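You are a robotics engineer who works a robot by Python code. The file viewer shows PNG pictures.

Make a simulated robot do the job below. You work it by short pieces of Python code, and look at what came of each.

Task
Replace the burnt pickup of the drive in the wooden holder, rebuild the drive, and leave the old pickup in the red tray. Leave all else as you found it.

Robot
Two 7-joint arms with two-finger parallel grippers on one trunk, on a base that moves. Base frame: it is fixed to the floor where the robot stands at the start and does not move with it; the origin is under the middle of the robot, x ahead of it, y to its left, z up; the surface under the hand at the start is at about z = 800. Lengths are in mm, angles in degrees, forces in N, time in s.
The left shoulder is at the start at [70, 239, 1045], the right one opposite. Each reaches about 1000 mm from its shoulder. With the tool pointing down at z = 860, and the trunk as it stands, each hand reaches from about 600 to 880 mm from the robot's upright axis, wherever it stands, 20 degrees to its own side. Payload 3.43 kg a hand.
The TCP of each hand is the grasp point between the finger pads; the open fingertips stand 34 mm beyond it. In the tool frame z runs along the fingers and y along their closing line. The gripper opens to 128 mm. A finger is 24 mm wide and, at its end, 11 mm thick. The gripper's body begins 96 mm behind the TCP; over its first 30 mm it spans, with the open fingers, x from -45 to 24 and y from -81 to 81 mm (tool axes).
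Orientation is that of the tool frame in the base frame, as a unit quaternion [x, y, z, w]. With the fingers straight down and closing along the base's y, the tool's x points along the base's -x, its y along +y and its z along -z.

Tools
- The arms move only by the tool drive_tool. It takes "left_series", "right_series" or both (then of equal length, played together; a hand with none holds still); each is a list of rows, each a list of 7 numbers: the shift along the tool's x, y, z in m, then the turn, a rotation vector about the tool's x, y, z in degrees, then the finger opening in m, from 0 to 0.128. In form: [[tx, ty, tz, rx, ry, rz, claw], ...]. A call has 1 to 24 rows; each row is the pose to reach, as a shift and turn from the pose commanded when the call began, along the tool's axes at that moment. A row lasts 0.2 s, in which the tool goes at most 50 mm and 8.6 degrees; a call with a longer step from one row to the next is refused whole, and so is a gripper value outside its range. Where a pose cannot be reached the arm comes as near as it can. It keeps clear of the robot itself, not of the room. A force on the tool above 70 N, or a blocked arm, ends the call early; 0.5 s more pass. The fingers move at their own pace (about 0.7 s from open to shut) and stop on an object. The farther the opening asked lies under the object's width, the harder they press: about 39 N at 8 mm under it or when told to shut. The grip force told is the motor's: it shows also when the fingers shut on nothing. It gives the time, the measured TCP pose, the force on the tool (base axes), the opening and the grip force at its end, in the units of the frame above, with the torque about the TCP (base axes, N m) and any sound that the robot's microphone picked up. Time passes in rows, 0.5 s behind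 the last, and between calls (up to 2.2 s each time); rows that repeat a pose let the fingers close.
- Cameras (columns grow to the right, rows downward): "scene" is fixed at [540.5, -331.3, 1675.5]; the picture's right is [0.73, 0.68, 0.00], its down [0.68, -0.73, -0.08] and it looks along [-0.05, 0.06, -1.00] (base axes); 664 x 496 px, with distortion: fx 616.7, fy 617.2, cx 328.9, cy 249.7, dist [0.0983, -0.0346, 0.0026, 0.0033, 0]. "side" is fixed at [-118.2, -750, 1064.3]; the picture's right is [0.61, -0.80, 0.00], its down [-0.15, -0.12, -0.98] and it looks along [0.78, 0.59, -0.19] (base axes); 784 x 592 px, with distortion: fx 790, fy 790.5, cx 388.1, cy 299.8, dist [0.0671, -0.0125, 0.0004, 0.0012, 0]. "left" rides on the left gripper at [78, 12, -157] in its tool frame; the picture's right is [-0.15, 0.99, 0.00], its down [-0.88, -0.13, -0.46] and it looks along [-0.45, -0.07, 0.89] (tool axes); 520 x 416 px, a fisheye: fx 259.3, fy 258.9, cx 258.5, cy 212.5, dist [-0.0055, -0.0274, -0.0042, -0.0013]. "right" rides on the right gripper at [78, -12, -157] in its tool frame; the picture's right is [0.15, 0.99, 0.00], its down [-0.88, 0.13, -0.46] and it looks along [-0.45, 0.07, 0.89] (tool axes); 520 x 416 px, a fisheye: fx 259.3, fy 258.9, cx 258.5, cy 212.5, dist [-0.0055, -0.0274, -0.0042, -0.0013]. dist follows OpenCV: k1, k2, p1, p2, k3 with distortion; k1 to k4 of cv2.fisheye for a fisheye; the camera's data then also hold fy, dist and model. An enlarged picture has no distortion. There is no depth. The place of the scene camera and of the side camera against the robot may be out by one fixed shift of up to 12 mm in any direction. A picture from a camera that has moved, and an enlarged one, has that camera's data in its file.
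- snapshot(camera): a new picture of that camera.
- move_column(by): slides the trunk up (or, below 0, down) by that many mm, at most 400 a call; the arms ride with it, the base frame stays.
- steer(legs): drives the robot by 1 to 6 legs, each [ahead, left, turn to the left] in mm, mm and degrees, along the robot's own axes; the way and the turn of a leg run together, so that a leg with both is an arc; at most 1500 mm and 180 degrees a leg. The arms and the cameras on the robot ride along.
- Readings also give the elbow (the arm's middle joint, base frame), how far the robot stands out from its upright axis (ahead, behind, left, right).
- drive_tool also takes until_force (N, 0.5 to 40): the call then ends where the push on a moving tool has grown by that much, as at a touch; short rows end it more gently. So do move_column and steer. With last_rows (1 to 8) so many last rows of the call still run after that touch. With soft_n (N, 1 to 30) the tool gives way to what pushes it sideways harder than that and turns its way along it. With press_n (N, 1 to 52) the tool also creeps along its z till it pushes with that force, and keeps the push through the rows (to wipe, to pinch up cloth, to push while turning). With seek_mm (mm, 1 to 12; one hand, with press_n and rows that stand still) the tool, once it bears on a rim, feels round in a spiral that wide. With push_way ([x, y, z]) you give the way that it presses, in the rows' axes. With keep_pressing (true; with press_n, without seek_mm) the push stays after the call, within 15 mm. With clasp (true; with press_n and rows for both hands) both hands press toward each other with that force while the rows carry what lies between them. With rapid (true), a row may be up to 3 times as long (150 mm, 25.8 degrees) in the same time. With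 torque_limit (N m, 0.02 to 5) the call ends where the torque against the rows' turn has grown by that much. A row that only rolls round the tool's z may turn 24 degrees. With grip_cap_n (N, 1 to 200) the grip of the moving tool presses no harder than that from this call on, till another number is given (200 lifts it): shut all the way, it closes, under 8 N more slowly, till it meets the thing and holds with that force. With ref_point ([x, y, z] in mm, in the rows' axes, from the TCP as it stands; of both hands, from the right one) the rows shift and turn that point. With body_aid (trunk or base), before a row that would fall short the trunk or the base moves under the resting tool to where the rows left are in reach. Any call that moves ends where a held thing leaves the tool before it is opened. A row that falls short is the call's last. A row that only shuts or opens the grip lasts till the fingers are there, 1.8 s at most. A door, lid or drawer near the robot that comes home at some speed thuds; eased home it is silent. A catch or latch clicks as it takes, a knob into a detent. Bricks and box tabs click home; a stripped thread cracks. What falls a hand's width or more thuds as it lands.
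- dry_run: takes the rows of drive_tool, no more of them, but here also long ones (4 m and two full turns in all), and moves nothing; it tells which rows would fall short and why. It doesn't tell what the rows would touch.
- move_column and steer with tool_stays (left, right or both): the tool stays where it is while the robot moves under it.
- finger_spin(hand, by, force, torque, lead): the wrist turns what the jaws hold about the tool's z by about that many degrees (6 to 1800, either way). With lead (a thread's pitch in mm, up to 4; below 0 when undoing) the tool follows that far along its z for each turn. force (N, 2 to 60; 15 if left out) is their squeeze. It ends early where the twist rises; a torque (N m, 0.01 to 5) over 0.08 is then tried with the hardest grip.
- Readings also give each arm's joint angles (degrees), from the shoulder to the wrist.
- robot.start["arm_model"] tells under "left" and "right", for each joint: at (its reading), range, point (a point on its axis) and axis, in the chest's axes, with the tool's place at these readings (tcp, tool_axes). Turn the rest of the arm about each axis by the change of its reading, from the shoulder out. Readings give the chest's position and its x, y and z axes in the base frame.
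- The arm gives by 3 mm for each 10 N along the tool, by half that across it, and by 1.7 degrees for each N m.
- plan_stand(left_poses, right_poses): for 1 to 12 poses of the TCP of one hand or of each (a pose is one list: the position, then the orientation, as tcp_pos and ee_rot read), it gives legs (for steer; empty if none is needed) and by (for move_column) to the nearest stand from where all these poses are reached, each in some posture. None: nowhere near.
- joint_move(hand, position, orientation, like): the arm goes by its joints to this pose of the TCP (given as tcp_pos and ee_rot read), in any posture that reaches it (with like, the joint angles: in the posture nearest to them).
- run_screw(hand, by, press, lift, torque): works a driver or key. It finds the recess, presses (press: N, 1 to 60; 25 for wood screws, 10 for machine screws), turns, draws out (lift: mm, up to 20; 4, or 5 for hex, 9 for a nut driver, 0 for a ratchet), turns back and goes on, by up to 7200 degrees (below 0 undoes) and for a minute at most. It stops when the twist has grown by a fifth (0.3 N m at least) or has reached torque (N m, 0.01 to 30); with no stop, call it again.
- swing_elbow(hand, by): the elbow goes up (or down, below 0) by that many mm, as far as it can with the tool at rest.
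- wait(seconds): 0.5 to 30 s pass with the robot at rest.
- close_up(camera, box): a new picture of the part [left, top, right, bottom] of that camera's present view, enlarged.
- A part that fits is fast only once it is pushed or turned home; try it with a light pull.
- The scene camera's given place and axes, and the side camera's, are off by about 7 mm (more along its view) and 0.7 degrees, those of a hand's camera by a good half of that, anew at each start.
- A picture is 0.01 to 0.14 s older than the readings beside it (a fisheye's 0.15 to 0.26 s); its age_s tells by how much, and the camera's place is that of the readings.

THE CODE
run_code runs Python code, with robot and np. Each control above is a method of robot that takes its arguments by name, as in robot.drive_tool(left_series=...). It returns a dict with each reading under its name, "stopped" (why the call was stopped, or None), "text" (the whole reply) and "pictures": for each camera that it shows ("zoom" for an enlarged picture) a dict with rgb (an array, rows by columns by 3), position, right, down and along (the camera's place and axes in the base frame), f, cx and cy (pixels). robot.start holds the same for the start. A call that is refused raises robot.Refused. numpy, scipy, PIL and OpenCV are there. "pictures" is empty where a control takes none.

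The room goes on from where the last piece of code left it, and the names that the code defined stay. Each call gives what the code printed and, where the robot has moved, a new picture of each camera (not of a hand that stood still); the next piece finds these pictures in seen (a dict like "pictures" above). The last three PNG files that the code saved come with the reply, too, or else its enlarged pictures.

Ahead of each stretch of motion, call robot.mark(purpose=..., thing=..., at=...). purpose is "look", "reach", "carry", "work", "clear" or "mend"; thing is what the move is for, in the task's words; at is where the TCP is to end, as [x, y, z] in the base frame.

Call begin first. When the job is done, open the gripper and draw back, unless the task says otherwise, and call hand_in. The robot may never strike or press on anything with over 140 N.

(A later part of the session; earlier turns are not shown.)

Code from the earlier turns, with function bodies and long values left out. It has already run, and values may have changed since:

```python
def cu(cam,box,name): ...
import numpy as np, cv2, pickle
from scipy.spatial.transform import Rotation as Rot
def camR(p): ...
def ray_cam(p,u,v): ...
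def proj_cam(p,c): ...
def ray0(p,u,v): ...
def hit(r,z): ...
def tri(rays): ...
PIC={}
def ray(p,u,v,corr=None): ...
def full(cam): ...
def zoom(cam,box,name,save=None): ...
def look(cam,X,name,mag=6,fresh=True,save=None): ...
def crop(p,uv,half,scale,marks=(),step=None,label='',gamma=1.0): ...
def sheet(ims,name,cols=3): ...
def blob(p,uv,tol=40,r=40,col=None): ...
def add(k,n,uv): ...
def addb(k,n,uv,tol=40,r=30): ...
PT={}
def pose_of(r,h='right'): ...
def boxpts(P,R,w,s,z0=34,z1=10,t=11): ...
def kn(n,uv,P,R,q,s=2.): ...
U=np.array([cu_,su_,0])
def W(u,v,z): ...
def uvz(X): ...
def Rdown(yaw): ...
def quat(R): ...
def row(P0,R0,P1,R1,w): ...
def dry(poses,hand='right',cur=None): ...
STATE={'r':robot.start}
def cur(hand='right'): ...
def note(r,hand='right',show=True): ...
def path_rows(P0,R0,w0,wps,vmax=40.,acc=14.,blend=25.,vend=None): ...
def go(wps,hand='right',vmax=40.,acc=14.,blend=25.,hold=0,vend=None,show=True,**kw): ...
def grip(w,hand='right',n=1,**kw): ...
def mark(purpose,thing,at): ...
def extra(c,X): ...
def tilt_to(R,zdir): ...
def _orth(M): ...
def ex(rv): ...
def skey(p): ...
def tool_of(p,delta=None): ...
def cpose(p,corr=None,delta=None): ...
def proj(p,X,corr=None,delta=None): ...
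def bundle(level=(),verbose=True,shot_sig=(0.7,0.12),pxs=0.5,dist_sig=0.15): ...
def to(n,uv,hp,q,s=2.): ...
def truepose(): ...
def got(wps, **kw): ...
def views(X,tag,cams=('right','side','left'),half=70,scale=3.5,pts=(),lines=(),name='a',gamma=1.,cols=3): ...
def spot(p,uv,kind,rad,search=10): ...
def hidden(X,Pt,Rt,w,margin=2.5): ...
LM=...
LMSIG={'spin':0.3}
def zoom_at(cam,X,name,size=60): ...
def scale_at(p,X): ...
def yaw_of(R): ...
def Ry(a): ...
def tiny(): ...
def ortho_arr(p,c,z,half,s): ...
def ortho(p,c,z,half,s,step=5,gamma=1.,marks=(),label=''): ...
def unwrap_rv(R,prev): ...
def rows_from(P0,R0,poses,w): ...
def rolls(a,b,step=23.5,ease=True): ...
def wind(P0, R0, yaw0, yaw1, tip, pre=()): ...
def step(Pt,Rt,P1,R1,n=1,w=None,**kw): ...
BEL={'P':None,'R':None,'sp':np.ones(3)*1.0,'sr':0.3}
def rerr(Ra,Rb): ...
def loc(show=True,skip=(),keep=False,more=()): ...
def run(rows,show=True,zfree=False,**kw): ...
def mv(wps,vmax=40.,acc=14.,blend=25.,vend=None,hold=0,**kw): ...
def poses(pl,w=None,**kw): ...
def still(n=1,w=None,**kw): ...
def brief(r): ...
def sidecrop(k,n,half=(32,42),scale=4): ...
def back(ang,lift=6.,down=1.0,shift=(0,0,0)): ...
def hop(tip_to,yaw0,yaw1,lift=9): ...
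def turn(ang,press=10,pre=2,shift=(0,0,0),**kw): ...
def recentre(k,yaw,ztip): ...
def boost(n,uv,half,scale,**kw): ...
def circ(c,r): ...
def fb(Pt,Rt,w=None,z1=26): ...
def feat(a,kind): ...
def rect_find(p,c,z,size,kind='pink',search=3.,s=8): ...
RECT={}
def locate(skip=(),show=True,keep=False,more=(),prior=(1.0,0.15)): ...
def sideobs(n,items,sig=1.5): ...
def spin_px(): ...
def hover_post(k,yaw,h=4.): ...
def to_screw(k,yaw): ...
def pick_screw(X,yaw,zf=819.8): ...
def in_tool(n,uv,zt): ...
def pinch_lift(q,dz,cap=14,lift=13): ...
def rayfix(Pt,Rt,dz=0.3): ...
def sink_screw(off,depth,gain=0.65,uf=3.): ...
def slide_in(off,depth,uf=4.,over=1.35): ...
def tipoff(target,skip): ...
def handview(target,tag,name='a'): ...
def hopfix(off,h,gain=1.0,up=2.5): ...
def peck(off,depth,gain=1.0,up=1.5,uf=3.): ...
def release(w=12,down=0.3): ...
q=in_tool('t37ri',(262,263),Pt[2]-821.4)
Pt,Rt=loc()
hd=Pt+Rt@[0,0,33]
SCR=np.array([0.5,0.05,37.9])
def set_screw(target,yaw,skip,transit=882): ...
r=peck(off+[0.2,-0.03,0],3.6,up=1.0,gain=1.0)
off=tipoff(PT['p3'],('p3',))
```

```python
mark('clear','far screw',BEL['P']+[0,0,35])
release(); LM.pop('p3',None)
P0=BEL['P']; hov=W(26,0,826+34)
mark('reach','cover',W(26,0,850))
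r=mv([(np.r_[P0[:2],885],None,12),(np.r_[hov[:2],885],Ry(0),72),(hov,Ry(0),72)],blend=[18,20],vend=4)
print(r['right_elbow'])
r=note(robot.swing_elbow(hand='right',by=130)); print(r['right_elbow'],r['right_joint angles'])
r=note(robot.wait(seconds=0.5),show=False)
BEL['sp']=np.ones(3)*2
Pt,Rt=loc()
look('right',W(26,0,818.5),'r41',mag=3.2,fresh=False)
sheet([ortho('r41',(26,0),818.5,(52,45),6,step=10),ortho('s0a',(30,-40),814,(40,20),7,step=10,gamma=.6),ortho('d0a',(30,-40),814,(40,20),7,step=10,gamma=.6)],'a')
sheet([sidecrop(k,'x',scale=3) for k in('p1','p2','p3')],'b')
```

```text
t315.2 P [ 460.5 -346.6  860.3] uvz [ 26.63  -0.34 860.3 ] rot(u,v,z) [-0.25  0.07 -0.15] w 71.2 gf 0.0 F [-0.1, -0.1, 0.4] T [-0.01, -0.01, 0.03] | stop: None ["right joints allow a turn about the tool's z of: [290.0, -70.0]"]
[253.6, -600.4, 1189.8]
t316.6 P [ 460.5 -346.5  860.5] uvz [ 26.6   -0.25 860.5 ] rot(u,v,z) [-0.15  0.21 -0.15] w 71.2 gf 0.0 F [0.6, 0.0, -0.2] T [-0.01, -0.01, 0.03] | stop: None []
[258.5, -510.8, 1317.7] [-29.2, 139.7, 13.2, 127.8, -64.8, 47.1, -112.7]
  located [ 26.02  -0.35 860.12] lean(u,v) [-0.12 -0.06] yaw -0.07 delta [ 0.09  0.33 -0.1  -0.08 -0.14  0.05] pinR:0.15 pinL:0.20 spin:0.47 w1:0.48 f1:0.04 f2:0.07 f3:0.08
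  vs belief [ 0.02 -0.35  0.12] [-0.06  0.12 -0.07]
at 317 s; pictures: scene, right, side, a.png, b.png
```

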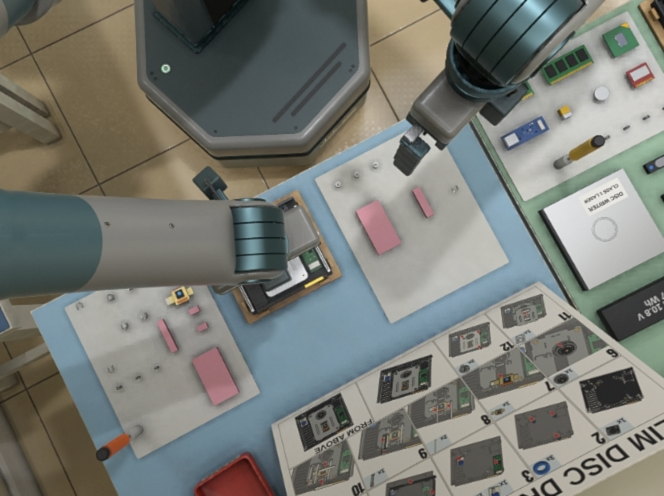

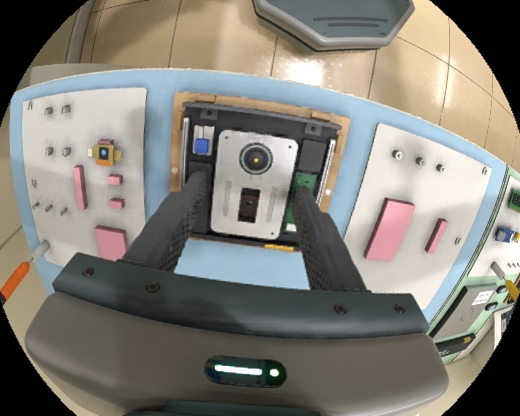

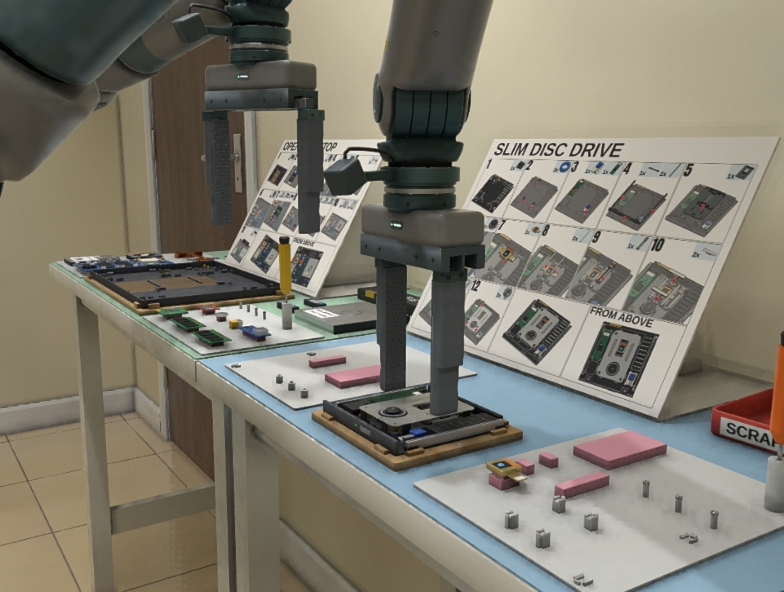

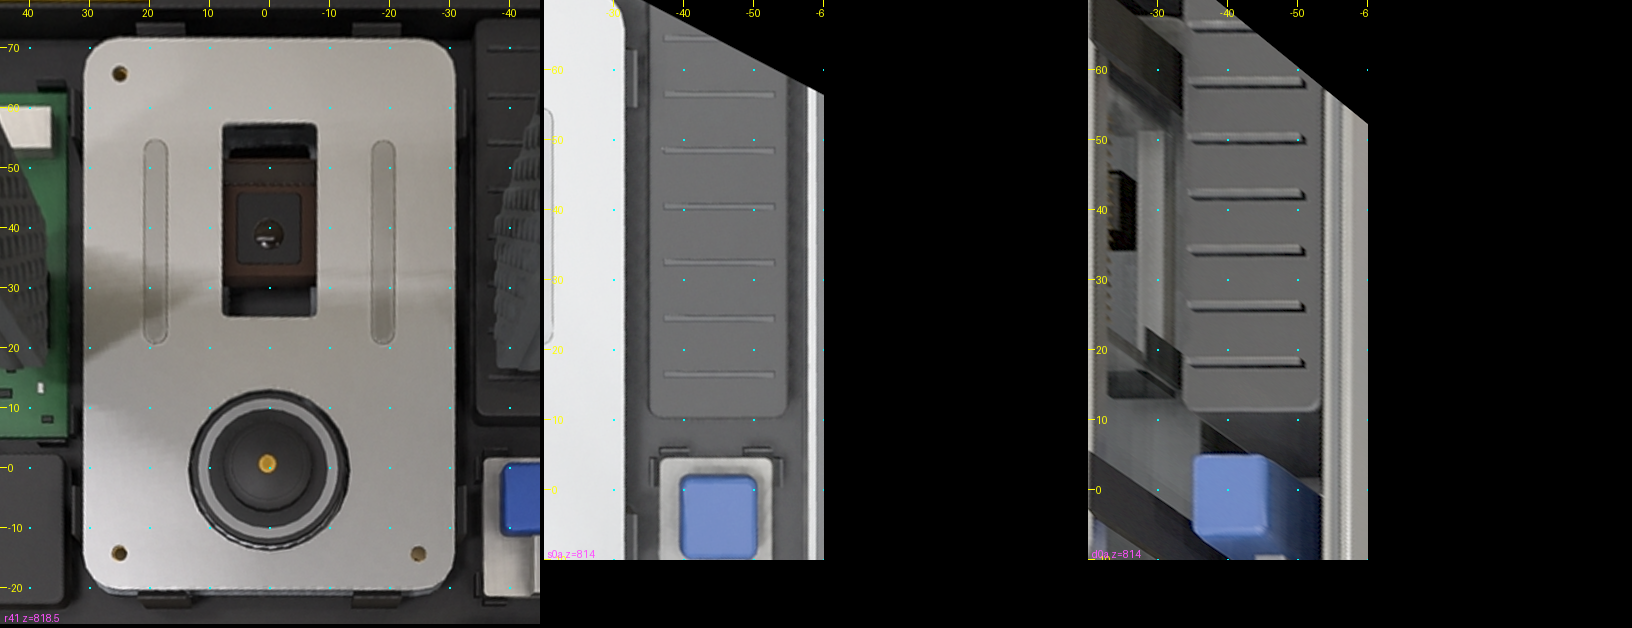

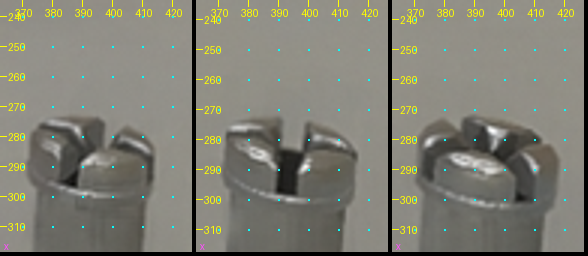

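```python
tg=W(25.6,0.1,850.2)
r=poses([(tg+[0,0,d],Ry(0)) for d in (6,3,1,0,0,0)],w=68,until_force=4)
Pt,Rt=loc()
if not r['stopped']:
    d=W(25.8,0,0)-Pt; d[2]=0; R0=Rt
    r=run(rows_from(Pt,Rt,[(Pt+d*.7,Rt)]*5,0),grip_cap_n=25)
    COVER_GRIP=loc(); P0=BEL['P']
    mark('carry','cover to its foam rest',W(132,-145.5,842))
    r=poses([(P0+[0,0,d],BEL['R']) for d in (1,2.5,5,8,12,16,16,16)],until_force=8)
    Pt,Rt=loc()
look('side',W(26,0,825),'d42',mag=5,save='a')
```

```text
t318.5 P [ 458.3 -345.3  851.1] uvz [ 24.12   0.12 851.1 ] rot(u,v,z) [-0.13  0.09 -0.02] w 68.2 gf 0.0 F [-0.3, -0.3, 0.0] T [0.03, -0.01, 0.06] | stop: None ["right joints allow a turn about the tool's z of: [290.0, -70.0]"]
  located [ 24.98  -0.1  850.23] lean(u,v) [-0.1  -0.09] yaw -0.01 delta [-0.16 -0.6  -0.15  0.08 -0.14  0.01] pinR:0.05 pinL:0.04 spin:0.61 f1:0.03 f2:0.04 f3:0.09
  vs belief [-0.62 -0.2   0.03] [-0.09  0.1  -0.01]
t320.1 P [ 458.7 -345.3  851. ] uvz [ 24.5    0.26 851.  ] rot(u,v,z) [-0.23 -0.04  0.21] w 60.8 gf 22.3 F [-0.1, -0.1, 1.1] T [0.02, -0.04, -0.04] | stop: None ["right joints allow a turn about the tool's z of: [290.0, -70.0]"]
  located [ 25.53   0.05 850.06] lean(u,v) [-0.06 -0.18] yaw 0.36 delta [ 0.92 -0.61 -0.35  0.06  0.01 -0.  ] pinR:0.08 pinL:0.07 spin:0.48 f1:0.04 f2:0.17 f3:0.15
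  vs belief [-0.02  0.08 -0.16] [-0.09 -0.04  0.36]
t321.9 P [ 460.8 -345.5  866. ] uvz [ 26.54   0.79 866.  ] rot(u,v,z) [-0.23 -0.04  0.21] w 60.8 gf 22.5 F [0.5, 0.8, 0.3] T [-0.02, 0.02, 0.01] | stop: None ["right joints allow a turn about the tool's z of: [290.0, -70.0]"]
  located [ 25.25  -0.13 865.17] lean(u,v) [-0.07 -0.2 ] yaw 0.32 delta [ 0.22  0.12 -0.39 -0.02  0.02 -0.01] pinR:0.16 pinL:0.24 spin:0.41 w1:0.38 f1:0.07 f2:0.09 f3:0.09
  vs belief [-0.28 -0.18 -0.89] [-0.02  0.01 -0.04]
at 322 s; pictures: scene, right, side, a.png
```

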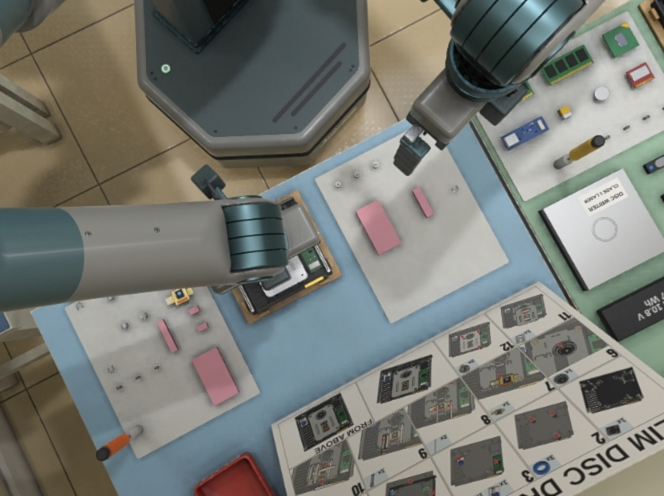

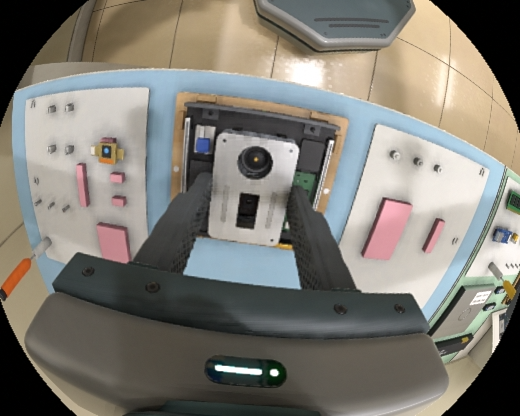

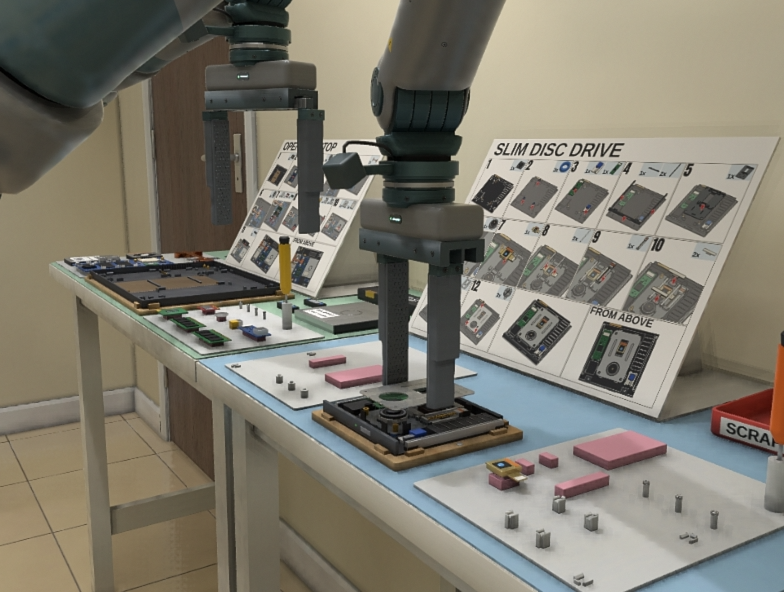

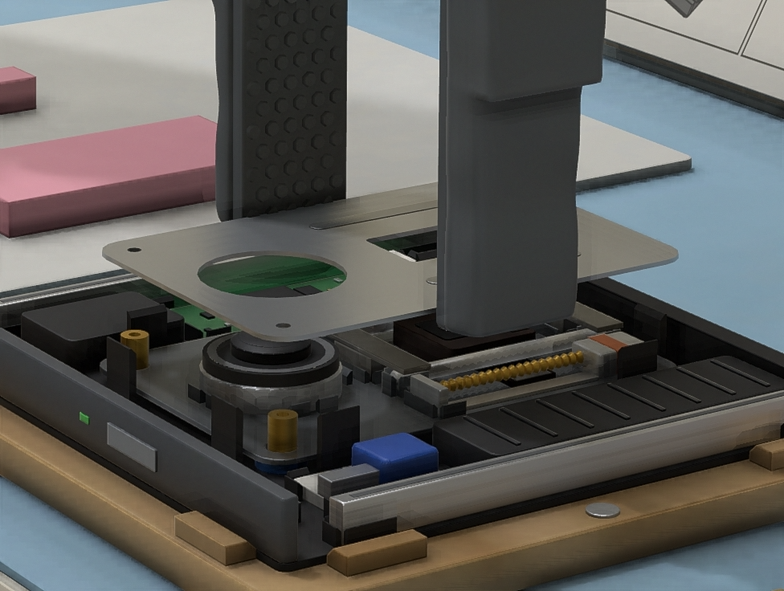

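```python
P0=BEL['P']; tg=W(131.8,-145.5,842.05)
r=mv([(np.r_[P0[:2],875],None,0),(np.r_[tg[:2],872],Ry(0),0),(tg+[0,0,4],Ry(0),0)],blend=[8,18],vend=3,hold=1)
r=poses([(tg+[0,0,d],Ry(0)) for d in (3,2,1,0,-1,-2,-2)],until_force=2.5)
r=still(2,show=False)
Pt,Rt=loc(); COVER_SET=(Pt,Rt)
mark('clear','cover',Pt+[0,0,40])
r=still(3,w=72)
P0=BEL['P']
r=mv([(np.r_[P0[:2],882],None,72)],hold=2)
zoom('scene',[220,215,330.7,298],'s43',save='a'); zoom('side',[350,365,480.7,463.5],'d43',save='b')
f=full('left'); u,v=proj(f,W(35,0,815)); zoom('left',[u-24,v-24,u+24,v+24],'l43',save='c')
```

```text
t324.2 P [ 509.4 -518.2  845.6] uvz [ 131.6  -144.63  845.6 ] rot(u,v,z) [ 0.02 -0.11 -0.15] w 60.8 gf 22.7 F [-0.4, -0.7, 0.6] T [-0.01, -0.02, -0.01] | stop: None ["right joints allow a turn about the tool's z of: [330.0, -30.0]"]
t326.2 P [ 510.7 -519.   842.8] uvz [ 133.1  -144.93  842.8 ] rot(u,v,z) [-0.09 -0.13 -0.26] w 60.8 gf 21.8 F [-0.2, 0.4, 1.8] T [0.02, 0.0, 0.01] | stop: stopped in row 7 (right hand): the force on the tool changed by as much as was asked; the commanded pose now lies on the row's line, as far along as the tool got ["right joints allow a turn about the tool's z of: [330.0, -30.0]", "stopped in row 7 (right hand): the force on the tool changed by as much as was asked; the commanded pose now lies on the row's line, as far along as the tool got"]
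  located [ 131.65 -145.06  841.89] lean(u,v) [ 0.06 -0.16] yaw -0.33 delta [ 0.58  1.38 -0.08 -0.01  0.05  0.11] pinR:0.28 spin:0.44 w1:0.03 w2:0.02 w3:0.10 f1:0.11 f2:0.16 f3:0.09
  vs belief [-0.15  0.44 -0.91] [-0.16 -0.06 -0.33]
t327.7 P [ 511.2 -519.2  842.4] uvz [ 133.64 -144.95  842.4 ] rot(u,v,z) [ 0.02 -0.11 -0.26] w 72.0 gf 0.0 F [-0.1, 0.9, 0.2] T [-0.02, 0.0, 0.0] | stop: None ["right joints allow a turn about the tool's z of: [330.0, -30.0]"]
t329.0 P [ 508.6 -519.8  883.7] uvz [ 131.4  -146.41  883.7 ] rot(u,v,z) [-0.11 -0.02 -0.26] w 72.0 gf 0.1 F [-0.2, 0.1, -0.9] T [0.01, -0.01, 0.01] | stop: None ["right joints allow a turn about the tool's z of: [330.0, -30.0]"]
at 329 s; pictures: scene, right, side, a.png, b.png, c.png
```

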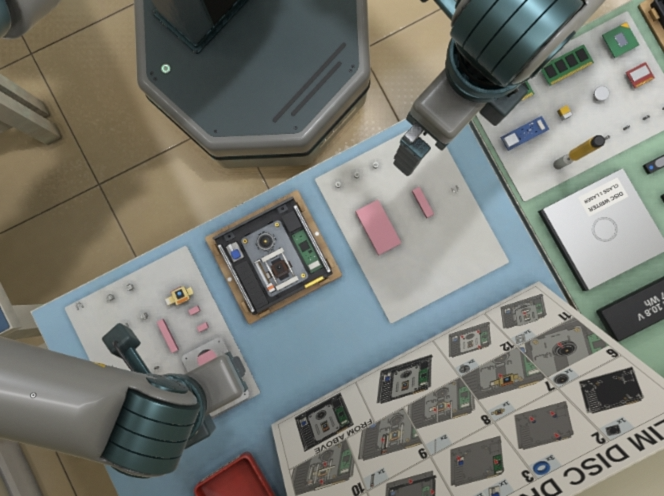

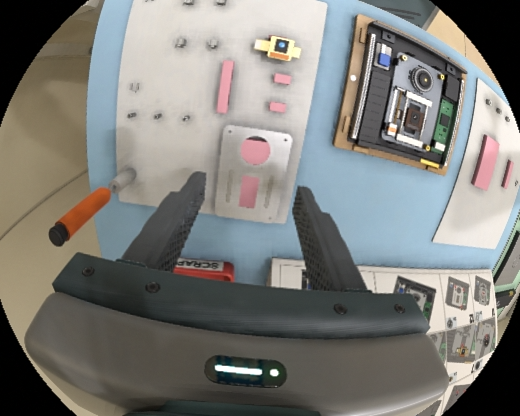

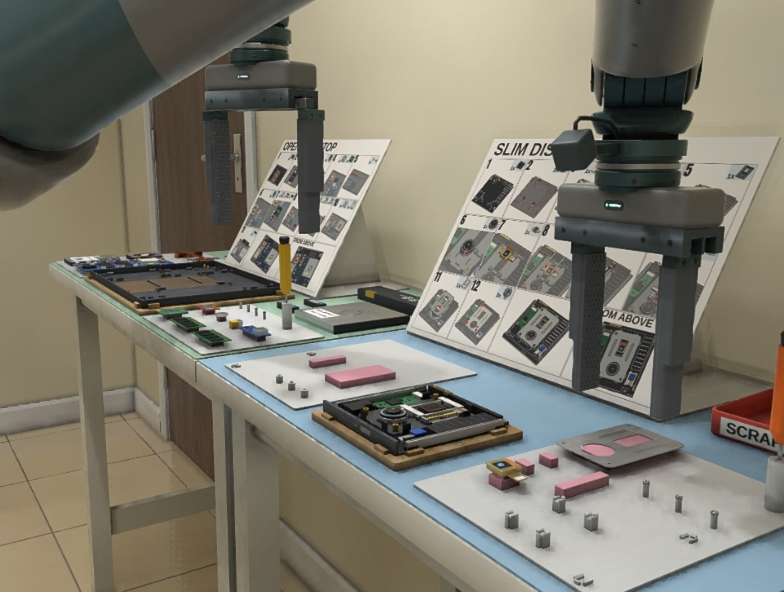

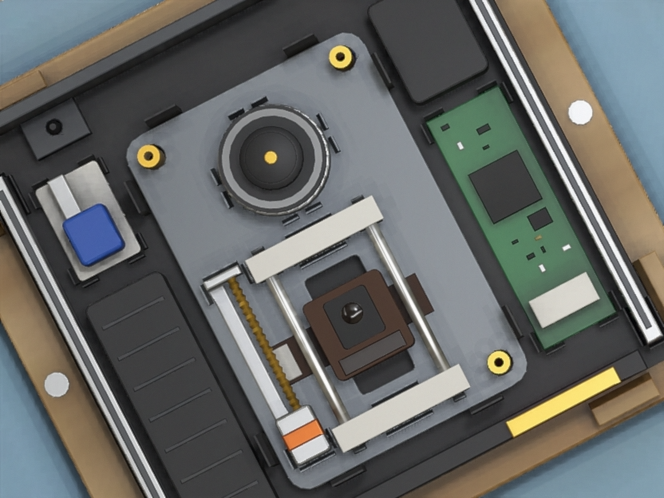

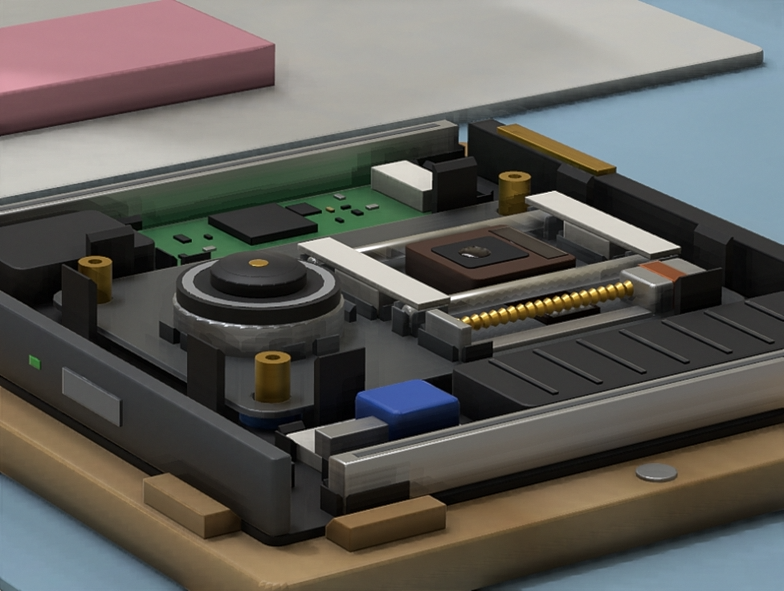

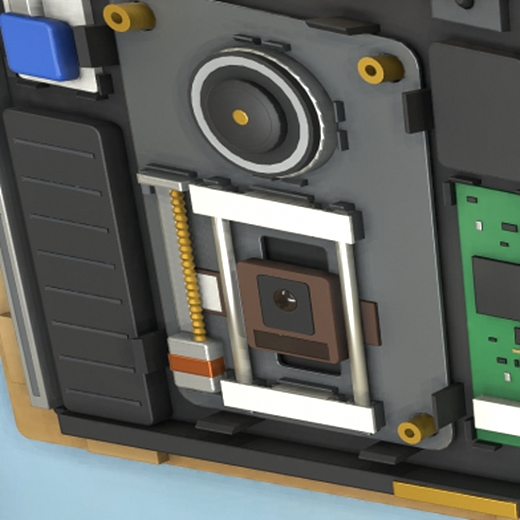

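```python
RECT.pop('f4',None)
pts={'c1 right-front':[('s43',(245.5,261.5)),('d43',(419,305))],'c1 left-front':[('s43',(372,195)),('d43',(298,243))],'c2 right-front':[('s43',(331,431)),('d43',(650,254.5))],
'c2 left-back':[('s43',(470,388)),('d43',(553,191.5))],'bossA':[('s43',(149,156)),('d43',(272.5,357))],'bossB':[('s43',(340.5,56.5)),('d43',(95,261.5))],'bossC':[('s43',(499,362)),('d43',(514.5,176.5))]}
for k,o in pts.items():
    X,e=tri([ray(n,*uv) for n,uv in o]); print(k,uvz(X),np.array(e))
ortho('s43',(42,-2),816.5,(34,36),14,step=5,gamma=.8).save('a.png')
sheet([crop('d43',(500,275),(230,110),3.6,step=20,gamma=.65)],'b')
```

```text
c1 right-front [ 17.9  -15.89 816.95] [0.06 0.06]
c1 left-front [ 17.81  17.07 817.21] [0.03 0.03]
c2 right-front [ 61.7  -16.15 816.96] [0.25 0.25]
c2 left-back [ 67.63  16.89 816.92] [0.37 0.37]
bossA [-14.1  -24.49 817.66] [0.05 0.05]
bossB [-14.17  25.38 817.64] [0.01 0.01]
bossC [ 65.7   25.39 817.45] [0.02 0.02]
at 329 s; pictures: a.png, b.png
```

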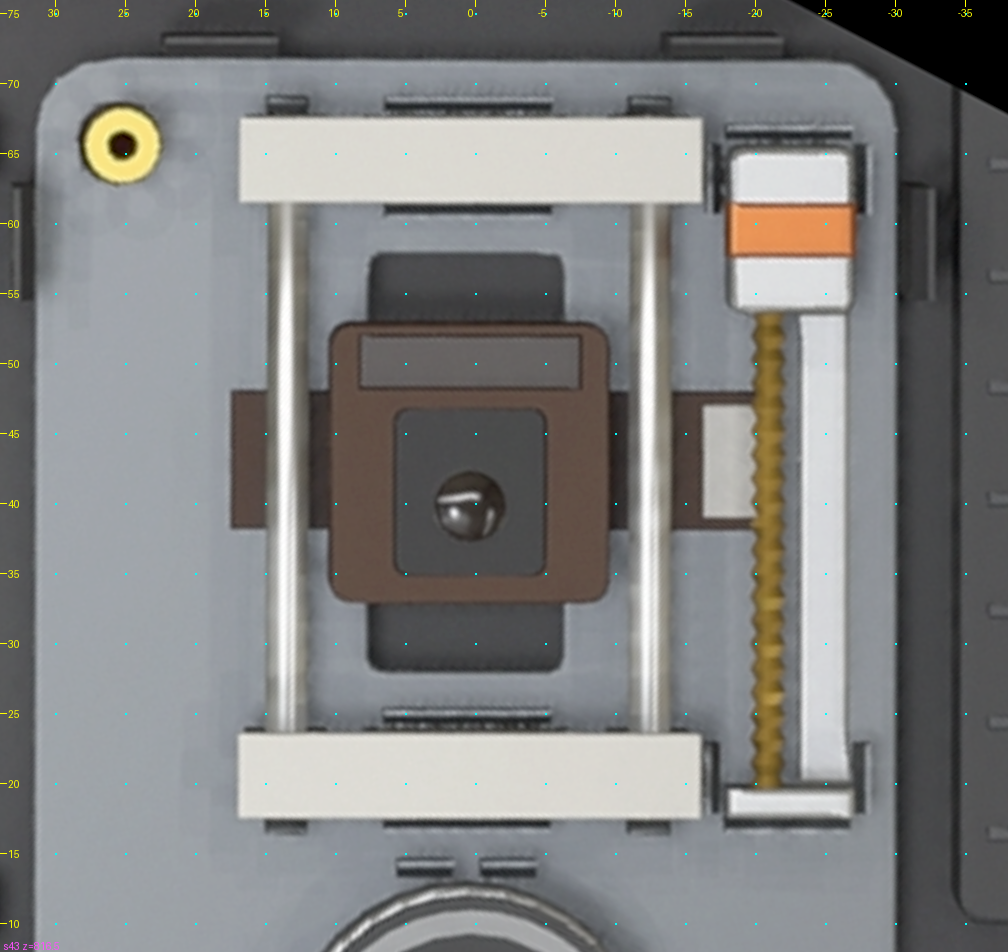

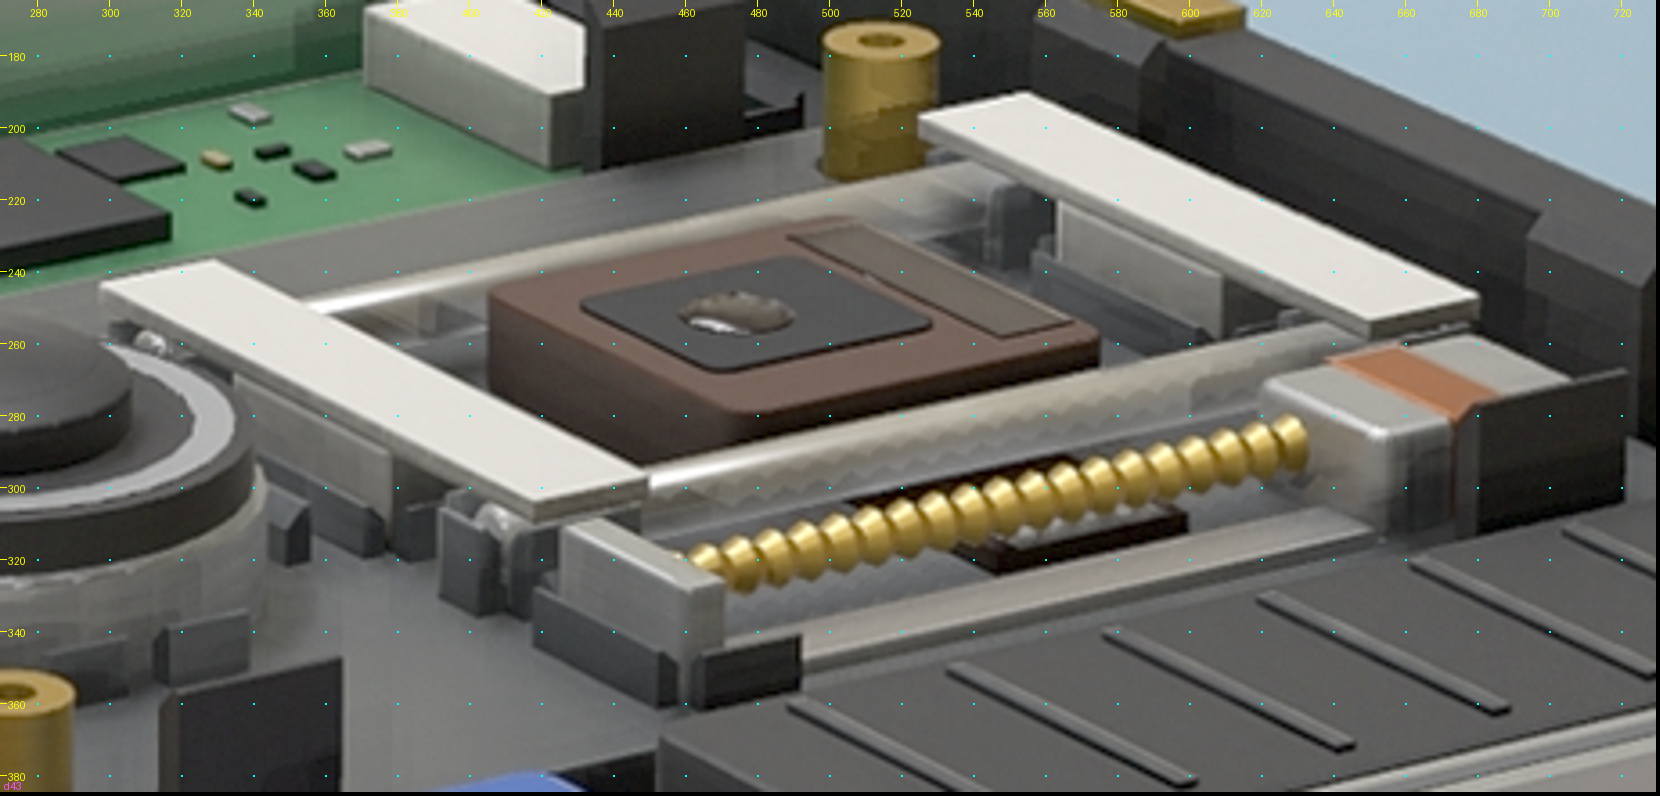

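```python
def zof(n,uv,u,v):
    o,d=ray(n,*uv); X=W(u,v,0); t=((X-o)[:2]@d[:2])/(d[:2]@d[:2]); p=o+t*d; return round(p[2],2),round(float(np.linalg.norm((p-X)[:2])),2)
for k,a in {'pickup black':((480,251.5),40.9,.35),'pickup grey':((527.5,242),50.2,.4),'motor band':((662,269.5),59.6,-22.6),'front block':((448,318),18.8,-22.5),'tab RR':((698,272),58.7,-32.3),
 'frame bar':((570,323),37,-24.9),'screw axis':((550,303),37,-20.9),'rod end R':((407,309),17.7,-12.5),'rod end L':((311,260),17.7,13.45),'guide LS front':((437,337),17.1,-22.4),'guide LS side':((478,344),20.5,-27.7),
 'endstop R':((400,309),16.9,-12.4),'bossC base':((514.5,210),65.7,25.4),'socket front':((360,304),17.1,.5),'yellow':((557,148),80.8,34.3),'bezel':((275,445),-40,-60)}.items(): print(k,zof('d43',*a))
zoom('scene',[230,235,340.7,318],'s44')
sheet([ortho('s44',(60,0),817,(28,45),9,step=5,gamma=.6),ortho('d43',(60,0),817,(28,45),9,step=5,gamma=.6)],'a',1)
f=full('right'); look('right',W(42,-5,815),'r44',mag=6,fresh=False)
zoom('left',[u-12,v-8,u+12,v+16],'l44'); print(PIC['l44']['f'])
crop('l44',(260,260),260,2,gamma=.7).save('b.png')
```

```text
pickup black (np.float64(816.46), 0.09)
pickup grey (np.float64(816.3), 0.17)
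motor band (np.float64(816.78), 0.69)
front block (np.float64(816.72), 0.25)
tab RR (np.float64(819.41), 0.53)
frame bar (np.float64(813.25), 1.97)
screw axis (np.float64(815.2), 1.31)
rod end R (np.float64(815.34), 0.26)
rod end L (np.float64(815.51), 0.15)
guide LS front (np.float64(814.03), 0.41)
guide LS side (np.float64(813.92), 0.15)
endstop R (np.float64(815.45), 0.09)
bossC base (np.float64(811.74), 0.07)
socket front (np.float64(812.34), 1.0)
yellow (np.float64(817.32), 0.08)
bezel (np.float64(821.21), 2.47)
1939.9
at 329 s; pictures: a.png, b.png
```

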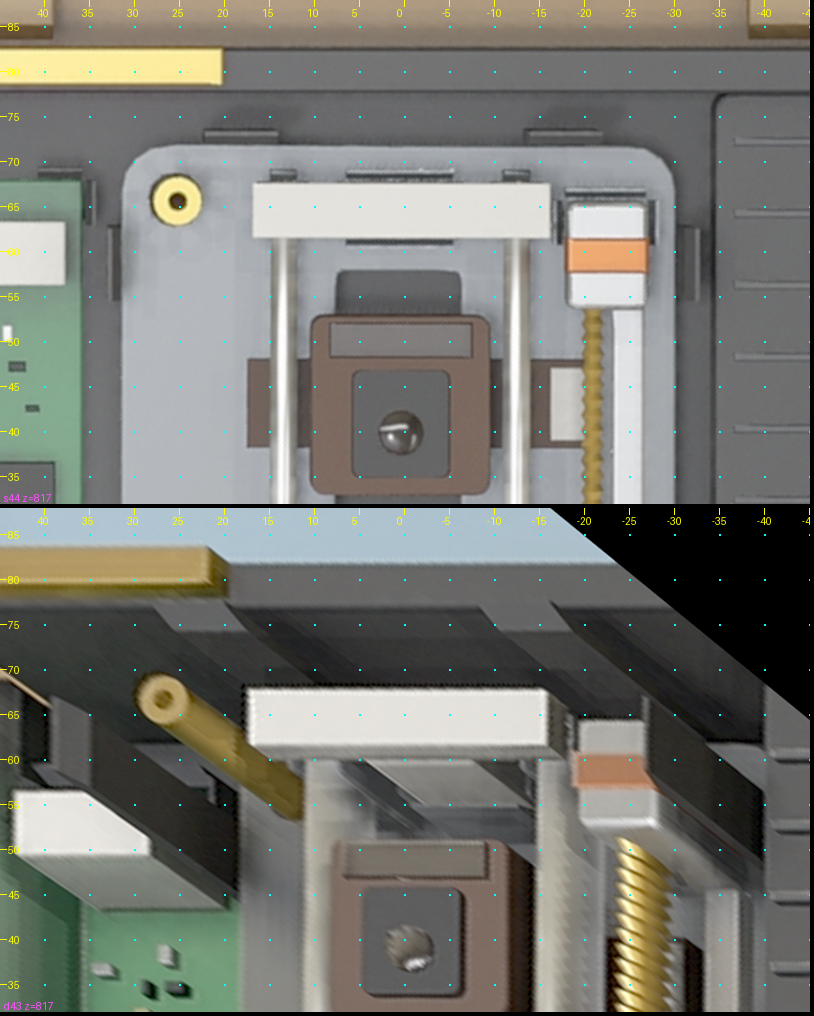

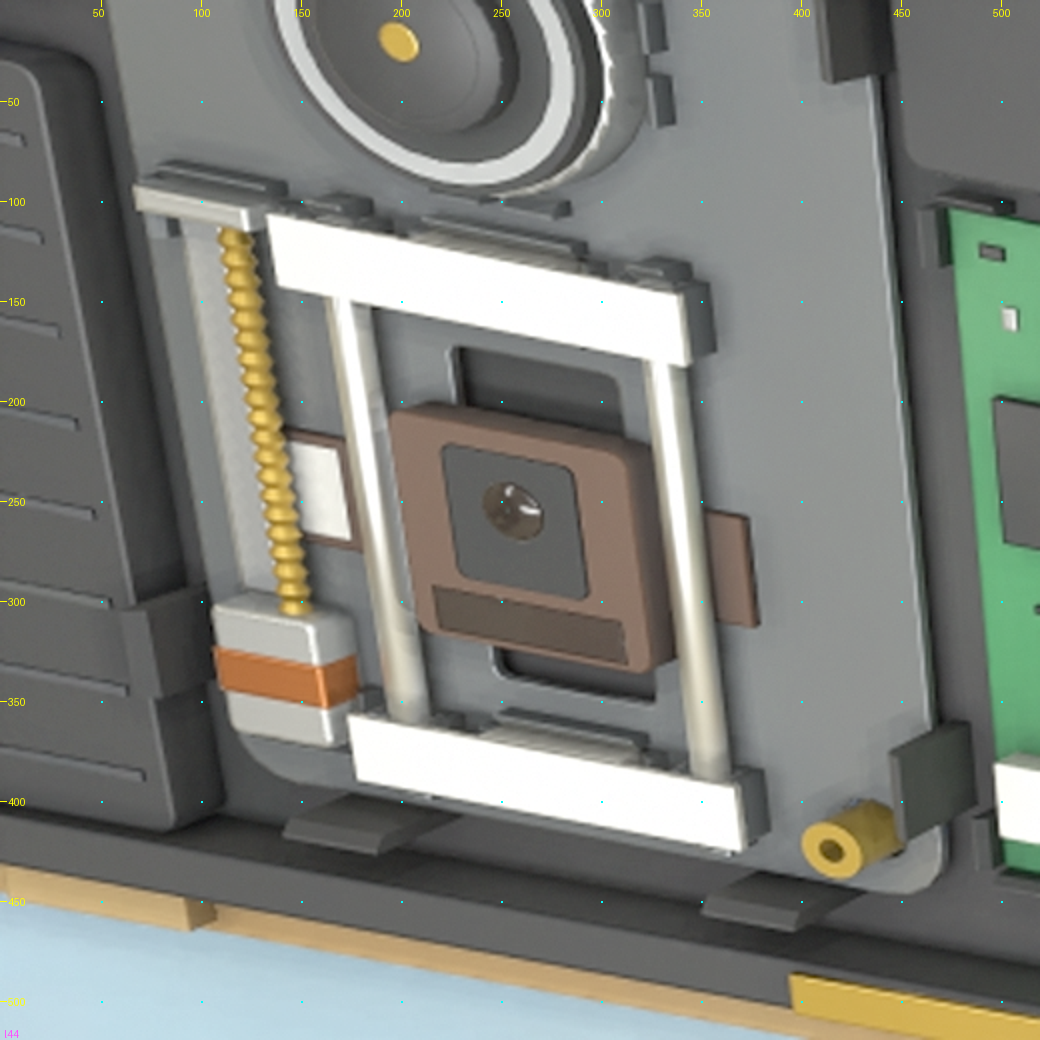

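```python
NOM={'bA':(-14,-25),'bB':(-14,25),'bC':(66,25)}
for k,c in NOM.items(): PT[k]=W(c[0]-.15,c[1]+.43,817.62); LM[k]=('dark',1.0); LMSIG[k]=0.15
SLED=np.array([-.15,.43]); 
def resurvey(show=True):
    global SLED
    p=zoom('scene',[220,215,330.7,298],'sv'); out=[]; offs=[]
    for k in ['bA','bB','bC','w1','w2','w3','spin']:
        if k not in LM: continue
        kind,rad=LM[k]; s=scale_at(p,PT[k]); c,a=spot(p,proj(p,PT[k]),kind,rad*s,1.5*s)
        if 0.75<a/(rad*s)<1.3:
            X=hit(ray(p,*c),PT[k][2]); d=uvz(X)-uvz(PT[k]); out.append('%s %+.2f %+.2f'%(k,d[0],d[1])); PT[k]=X
            if k in NOM: offs.append(uvz(X)[:2]-NOM[k])
    c,ok,_=rect_find(p,uvz(PT['con']),PT['con'][2],(7,15),'white',search=1.5)
    if ok: PT['con']=W(*c,PT['con'][2])
    if len(offs)>=2: SLED=np.mean(offs,0)
    if show: print('survey',' | '.join(out),'SLED',SLED)
resurvey(); LMSIG['spin']=0.3
for k in ('w1','w2','w3'): LMSIG[k]=0.2
def rotw(axis,deg): return Rot.from_rotvec(np.radians(deg)*axis).as_matrix()
FZ=34.5
R_LS=rotw(U,-5)@Ry(-90)
def pose_at(X,R,q): return X-R@np.array(q,float)
G_LS=pose_at(W(40.95,-22.6,814.4),R_LS,(12,0,FZ))
mark('reach','lead screw',G_LS)
hov=G_LS+[0,0,5.5]
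r=mv([(np.r_[hov[:2],880],R_LS,50),(hov,R_LS,50)],blend=18,vend=3,hold=3)
Pt,Rt=loc(); print(uvz(hov))
def fbox(Pt,Rt,w=None,t=11.3,up=5):
    w=STATE['r']['right_grip_width'] if w is None else w
    return [boxpts(Pt,Rt,w,s,z0=FZ,z1=FZ-up,t=t) for s in(1,-1)]
views(W(68,-24,816),'t45',cams=('right','side'),lines=fbox(Pt,Rt),half=(150,110),scale=2.5,gamma=.7)
```

```text
survey bA -0.08 -0.08 | bB -0.12 -0.17 | bC -0.21 -0.17 | w1 -0.36 +0.27 | w2 -0.36 +0.25 | w3 -0.35 +0.27 | spin -0.37 +0.48 SLED [-0.29  0.29]
t333.1 P [ 462.7 -381.9  855.3] uvz [ 40.85 -32.73 855.3 ] rot(u,v,z) [ -3.98  -3.81 -89.79] w 50.1 gf 0.1 F [0.3, -0.1, 0.8] T [0.0, -0.04, 0.0] | stop: None ["right joints allow a turn about the tool's z of: [200.0, -150.0]"]
  located [ 40.53 -31.98 855.54] lean(u,v) [-0.01 -5.02] yaw -89.94 delta [ 0.83 -0.46 -1.41  0.06 -0.24  0.05] pinR:0.15 pinL:0.03 spin:0.02 w1:0.02 w2:0.02 w3:0.02 bA:0.20 bB:0.04 bC:0.09 con:0.06
  vs belief [-0.42 -0.44  0.23] [-0.03  0.01  0.06]
[ 40.95 -31.55 855.31]
at 333 s; pictures: scene, right, side, a.png
```

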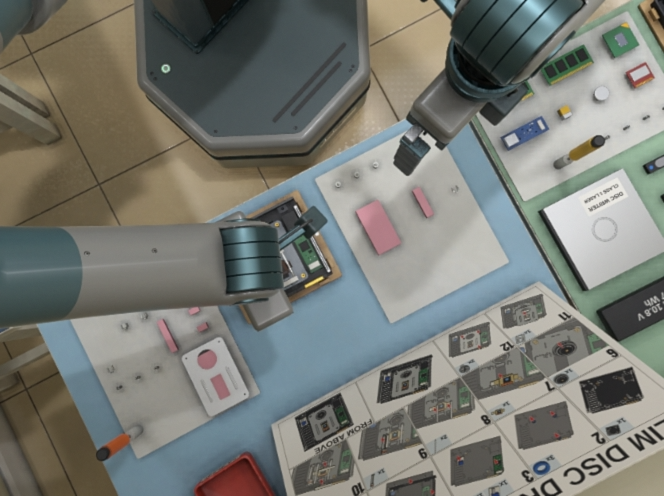

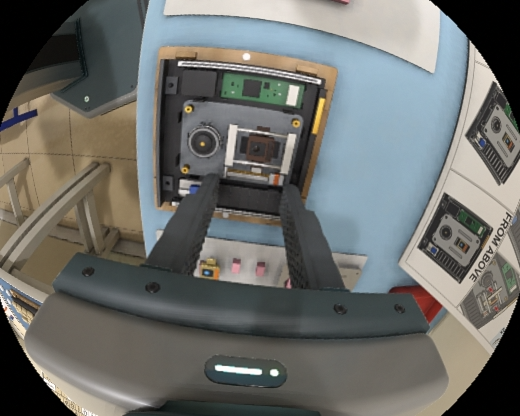

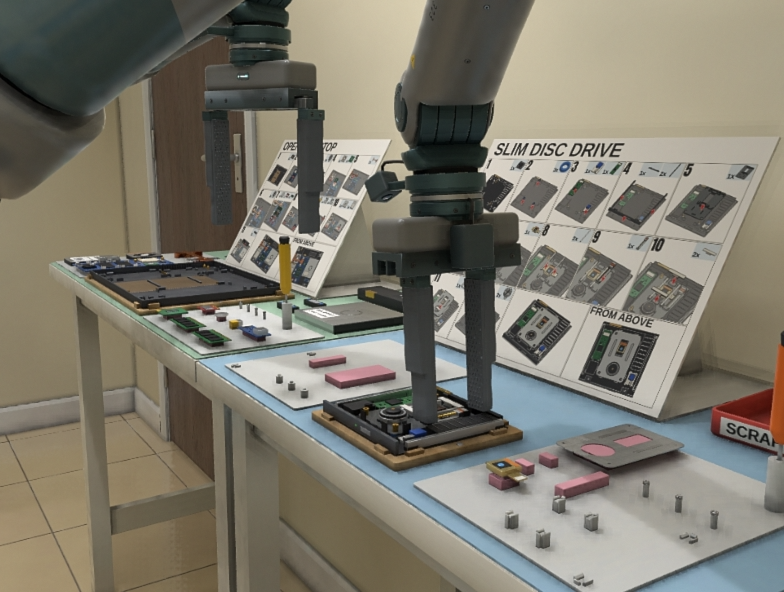

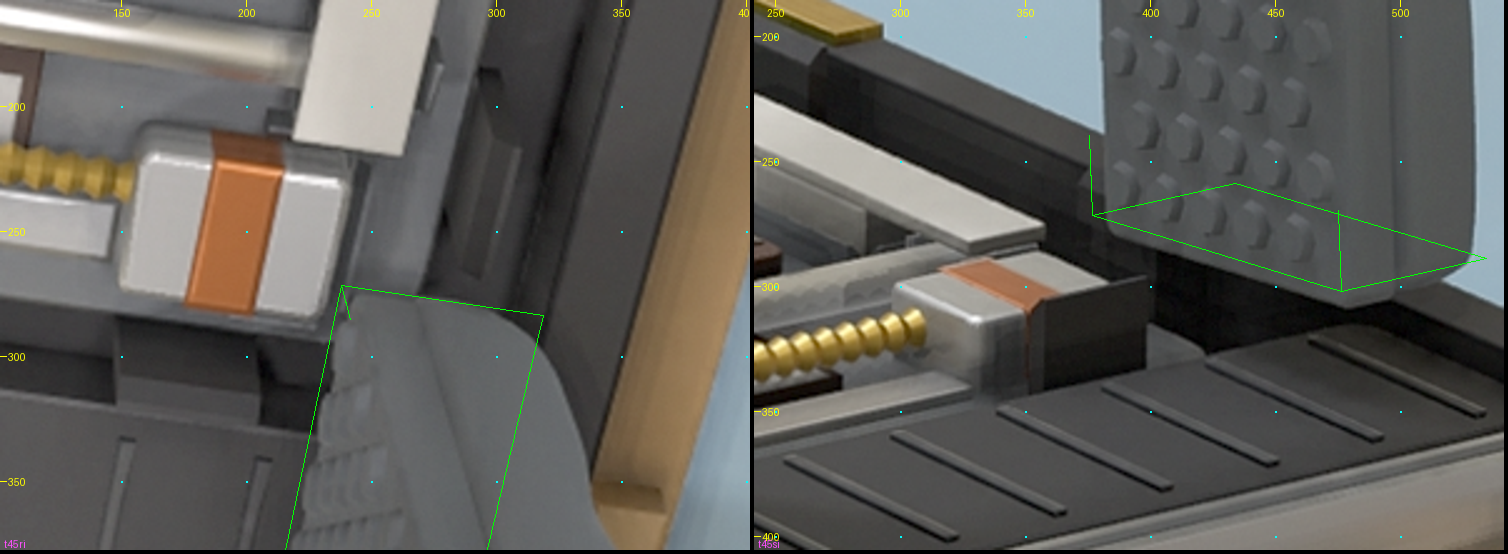

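```python
BEL['sp']=np.ones(3)*2
Pt,Rt=loc(more=[sideobs('t45si',[((-11.7,25.5,34),(480,308.5)),((11.7,25.5,34),(382,279))],sig=1.0)])
print(proj('t45si',Pt+Rt@[-11.7,25.5,34]),proj('t45si',Pt+Rt@[11.7,25.5,34]))
look('right',W(42,-22,816),'r46',mag=4.5,fresh=False)
def foot(P,R,w,t=11.3,z=34.):
    return [uvz(P+np.array([(-12,s*w/2,z),(12,s*w/2,z),(12,s*(w/2+t),z),(-12,s*(w/2+t),z),(-12,s*w/2,z)])@R.T) for s in(1,-1)]
G_LS=pose_at(W(40.95,-22.6,814.5),R_LS,(12,0,34))
sheet([ortho('t45ri',(70,-20),816.7,(14,12),24,step=2,gamma=.5,marks=foot(G_LS,R_LS,50.1)),ortho('r46',(16,-20),816.7,(14,12),24,step=2,gamma=.5,marks=foot(G_LS,R_LS,50.1))],'a')
```

```text
located [ 40.62 -32.27 854.29] lean(u,v) [-0.2  -4.96] yaw -89.96 delta [ 0.66 -0.37 -0.14  0.25 -0.17  0.05] pinR:0.69 pinL:0.29 spin:0.24 w1:0.13 w2:0.20 w3:0.22 bA:0.16 bB:0.25 bC:0.13 con:0.25
  vs belief [ 0.09 -0.28 -1.25] [ 0.06  0.19 -0.02]
[477.99 306.97] [380.81 276.88]
at 333 s; pictures: a.png
```

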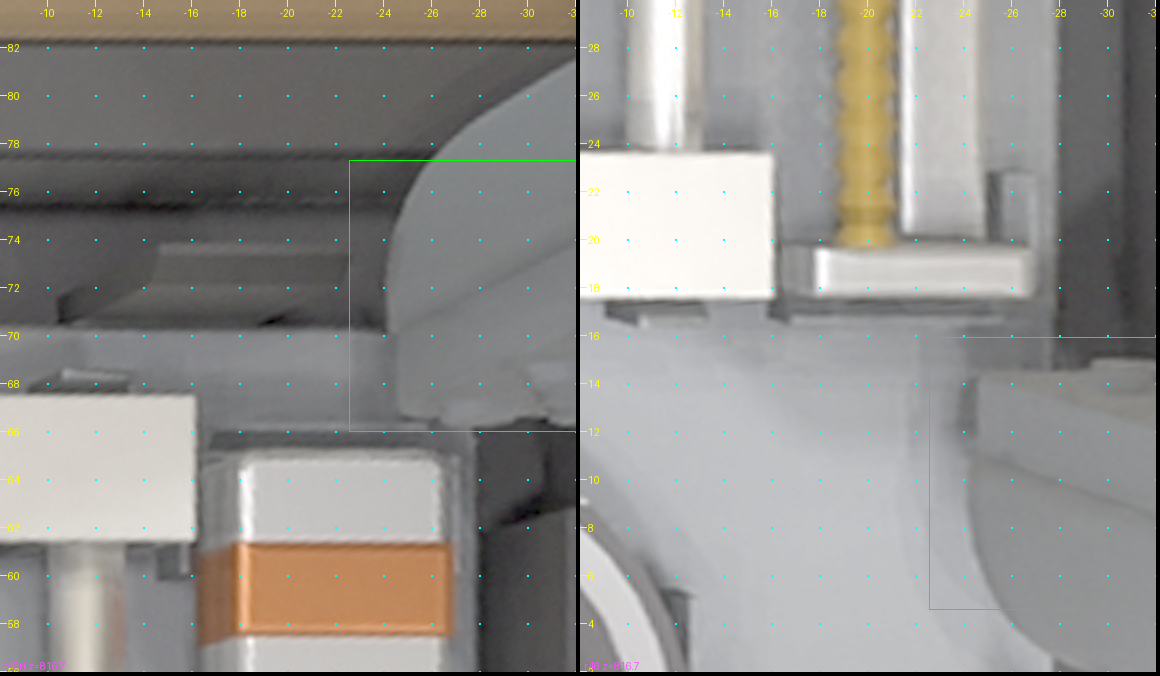

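```python
G_LS=pose_at(W(40.75,-22.5,814.5),R_LS,(12,0,34)); print(uvz(G_LS))
Rb=BEL['R']=rotw(U,-5)@Ry(-90)
r=poses([(G_LS+[0,0,d],R_LS) for d in (4.8,3.8,3,2.2,1.4,.6,0,0,0)],until_force=3)
Pt,Rt=loc(); print('target',uvz(G_LS))
views(W(68,-24,816),'t47',cams=('right','side'),lines=[boxpts(Pt,Rt,51.1,s,z0=34,z1=29,t=10.8) for s in(1,-1)],half=(130,90),scale=2.5,gamma=.7)
```

```text
[ 40.75 -31.49 849.42]
t335.1 P [ 463.2 -380.1  850.7] uvz [ 40.7  -30.87 850.7 ] rot(u,v,z) [ -3.98  -3.81 -89.79] w 50.1 gf 0.0 F [0.3, 0.1, -0.6] T [-0.01, -0.01, -0.04] | stop: None ["right joints allow a turn about the tool's z of: [200.0, -150.0]"]
  located [ 40.64 -31.56 850.52] lean(u,v) [-0.02 -5.  ] yaw -89.92 delta [-0.08 -0.54 -2.04  0.14 -0.3   0.08] pinR:0.22 pinL:0.05 spin:0.07 w1:0.02 w2:0.05 w3:0.05 bA:0.11 bB:0.04 bC:0.06 con:0.08
  vs belief [-0.11 -0.07  1.1 ] [-0.01  0.03  0.08]
target [ 40.75 -31.49 849.42]
at 335 s; pictures: scene, right, side, a.png
```

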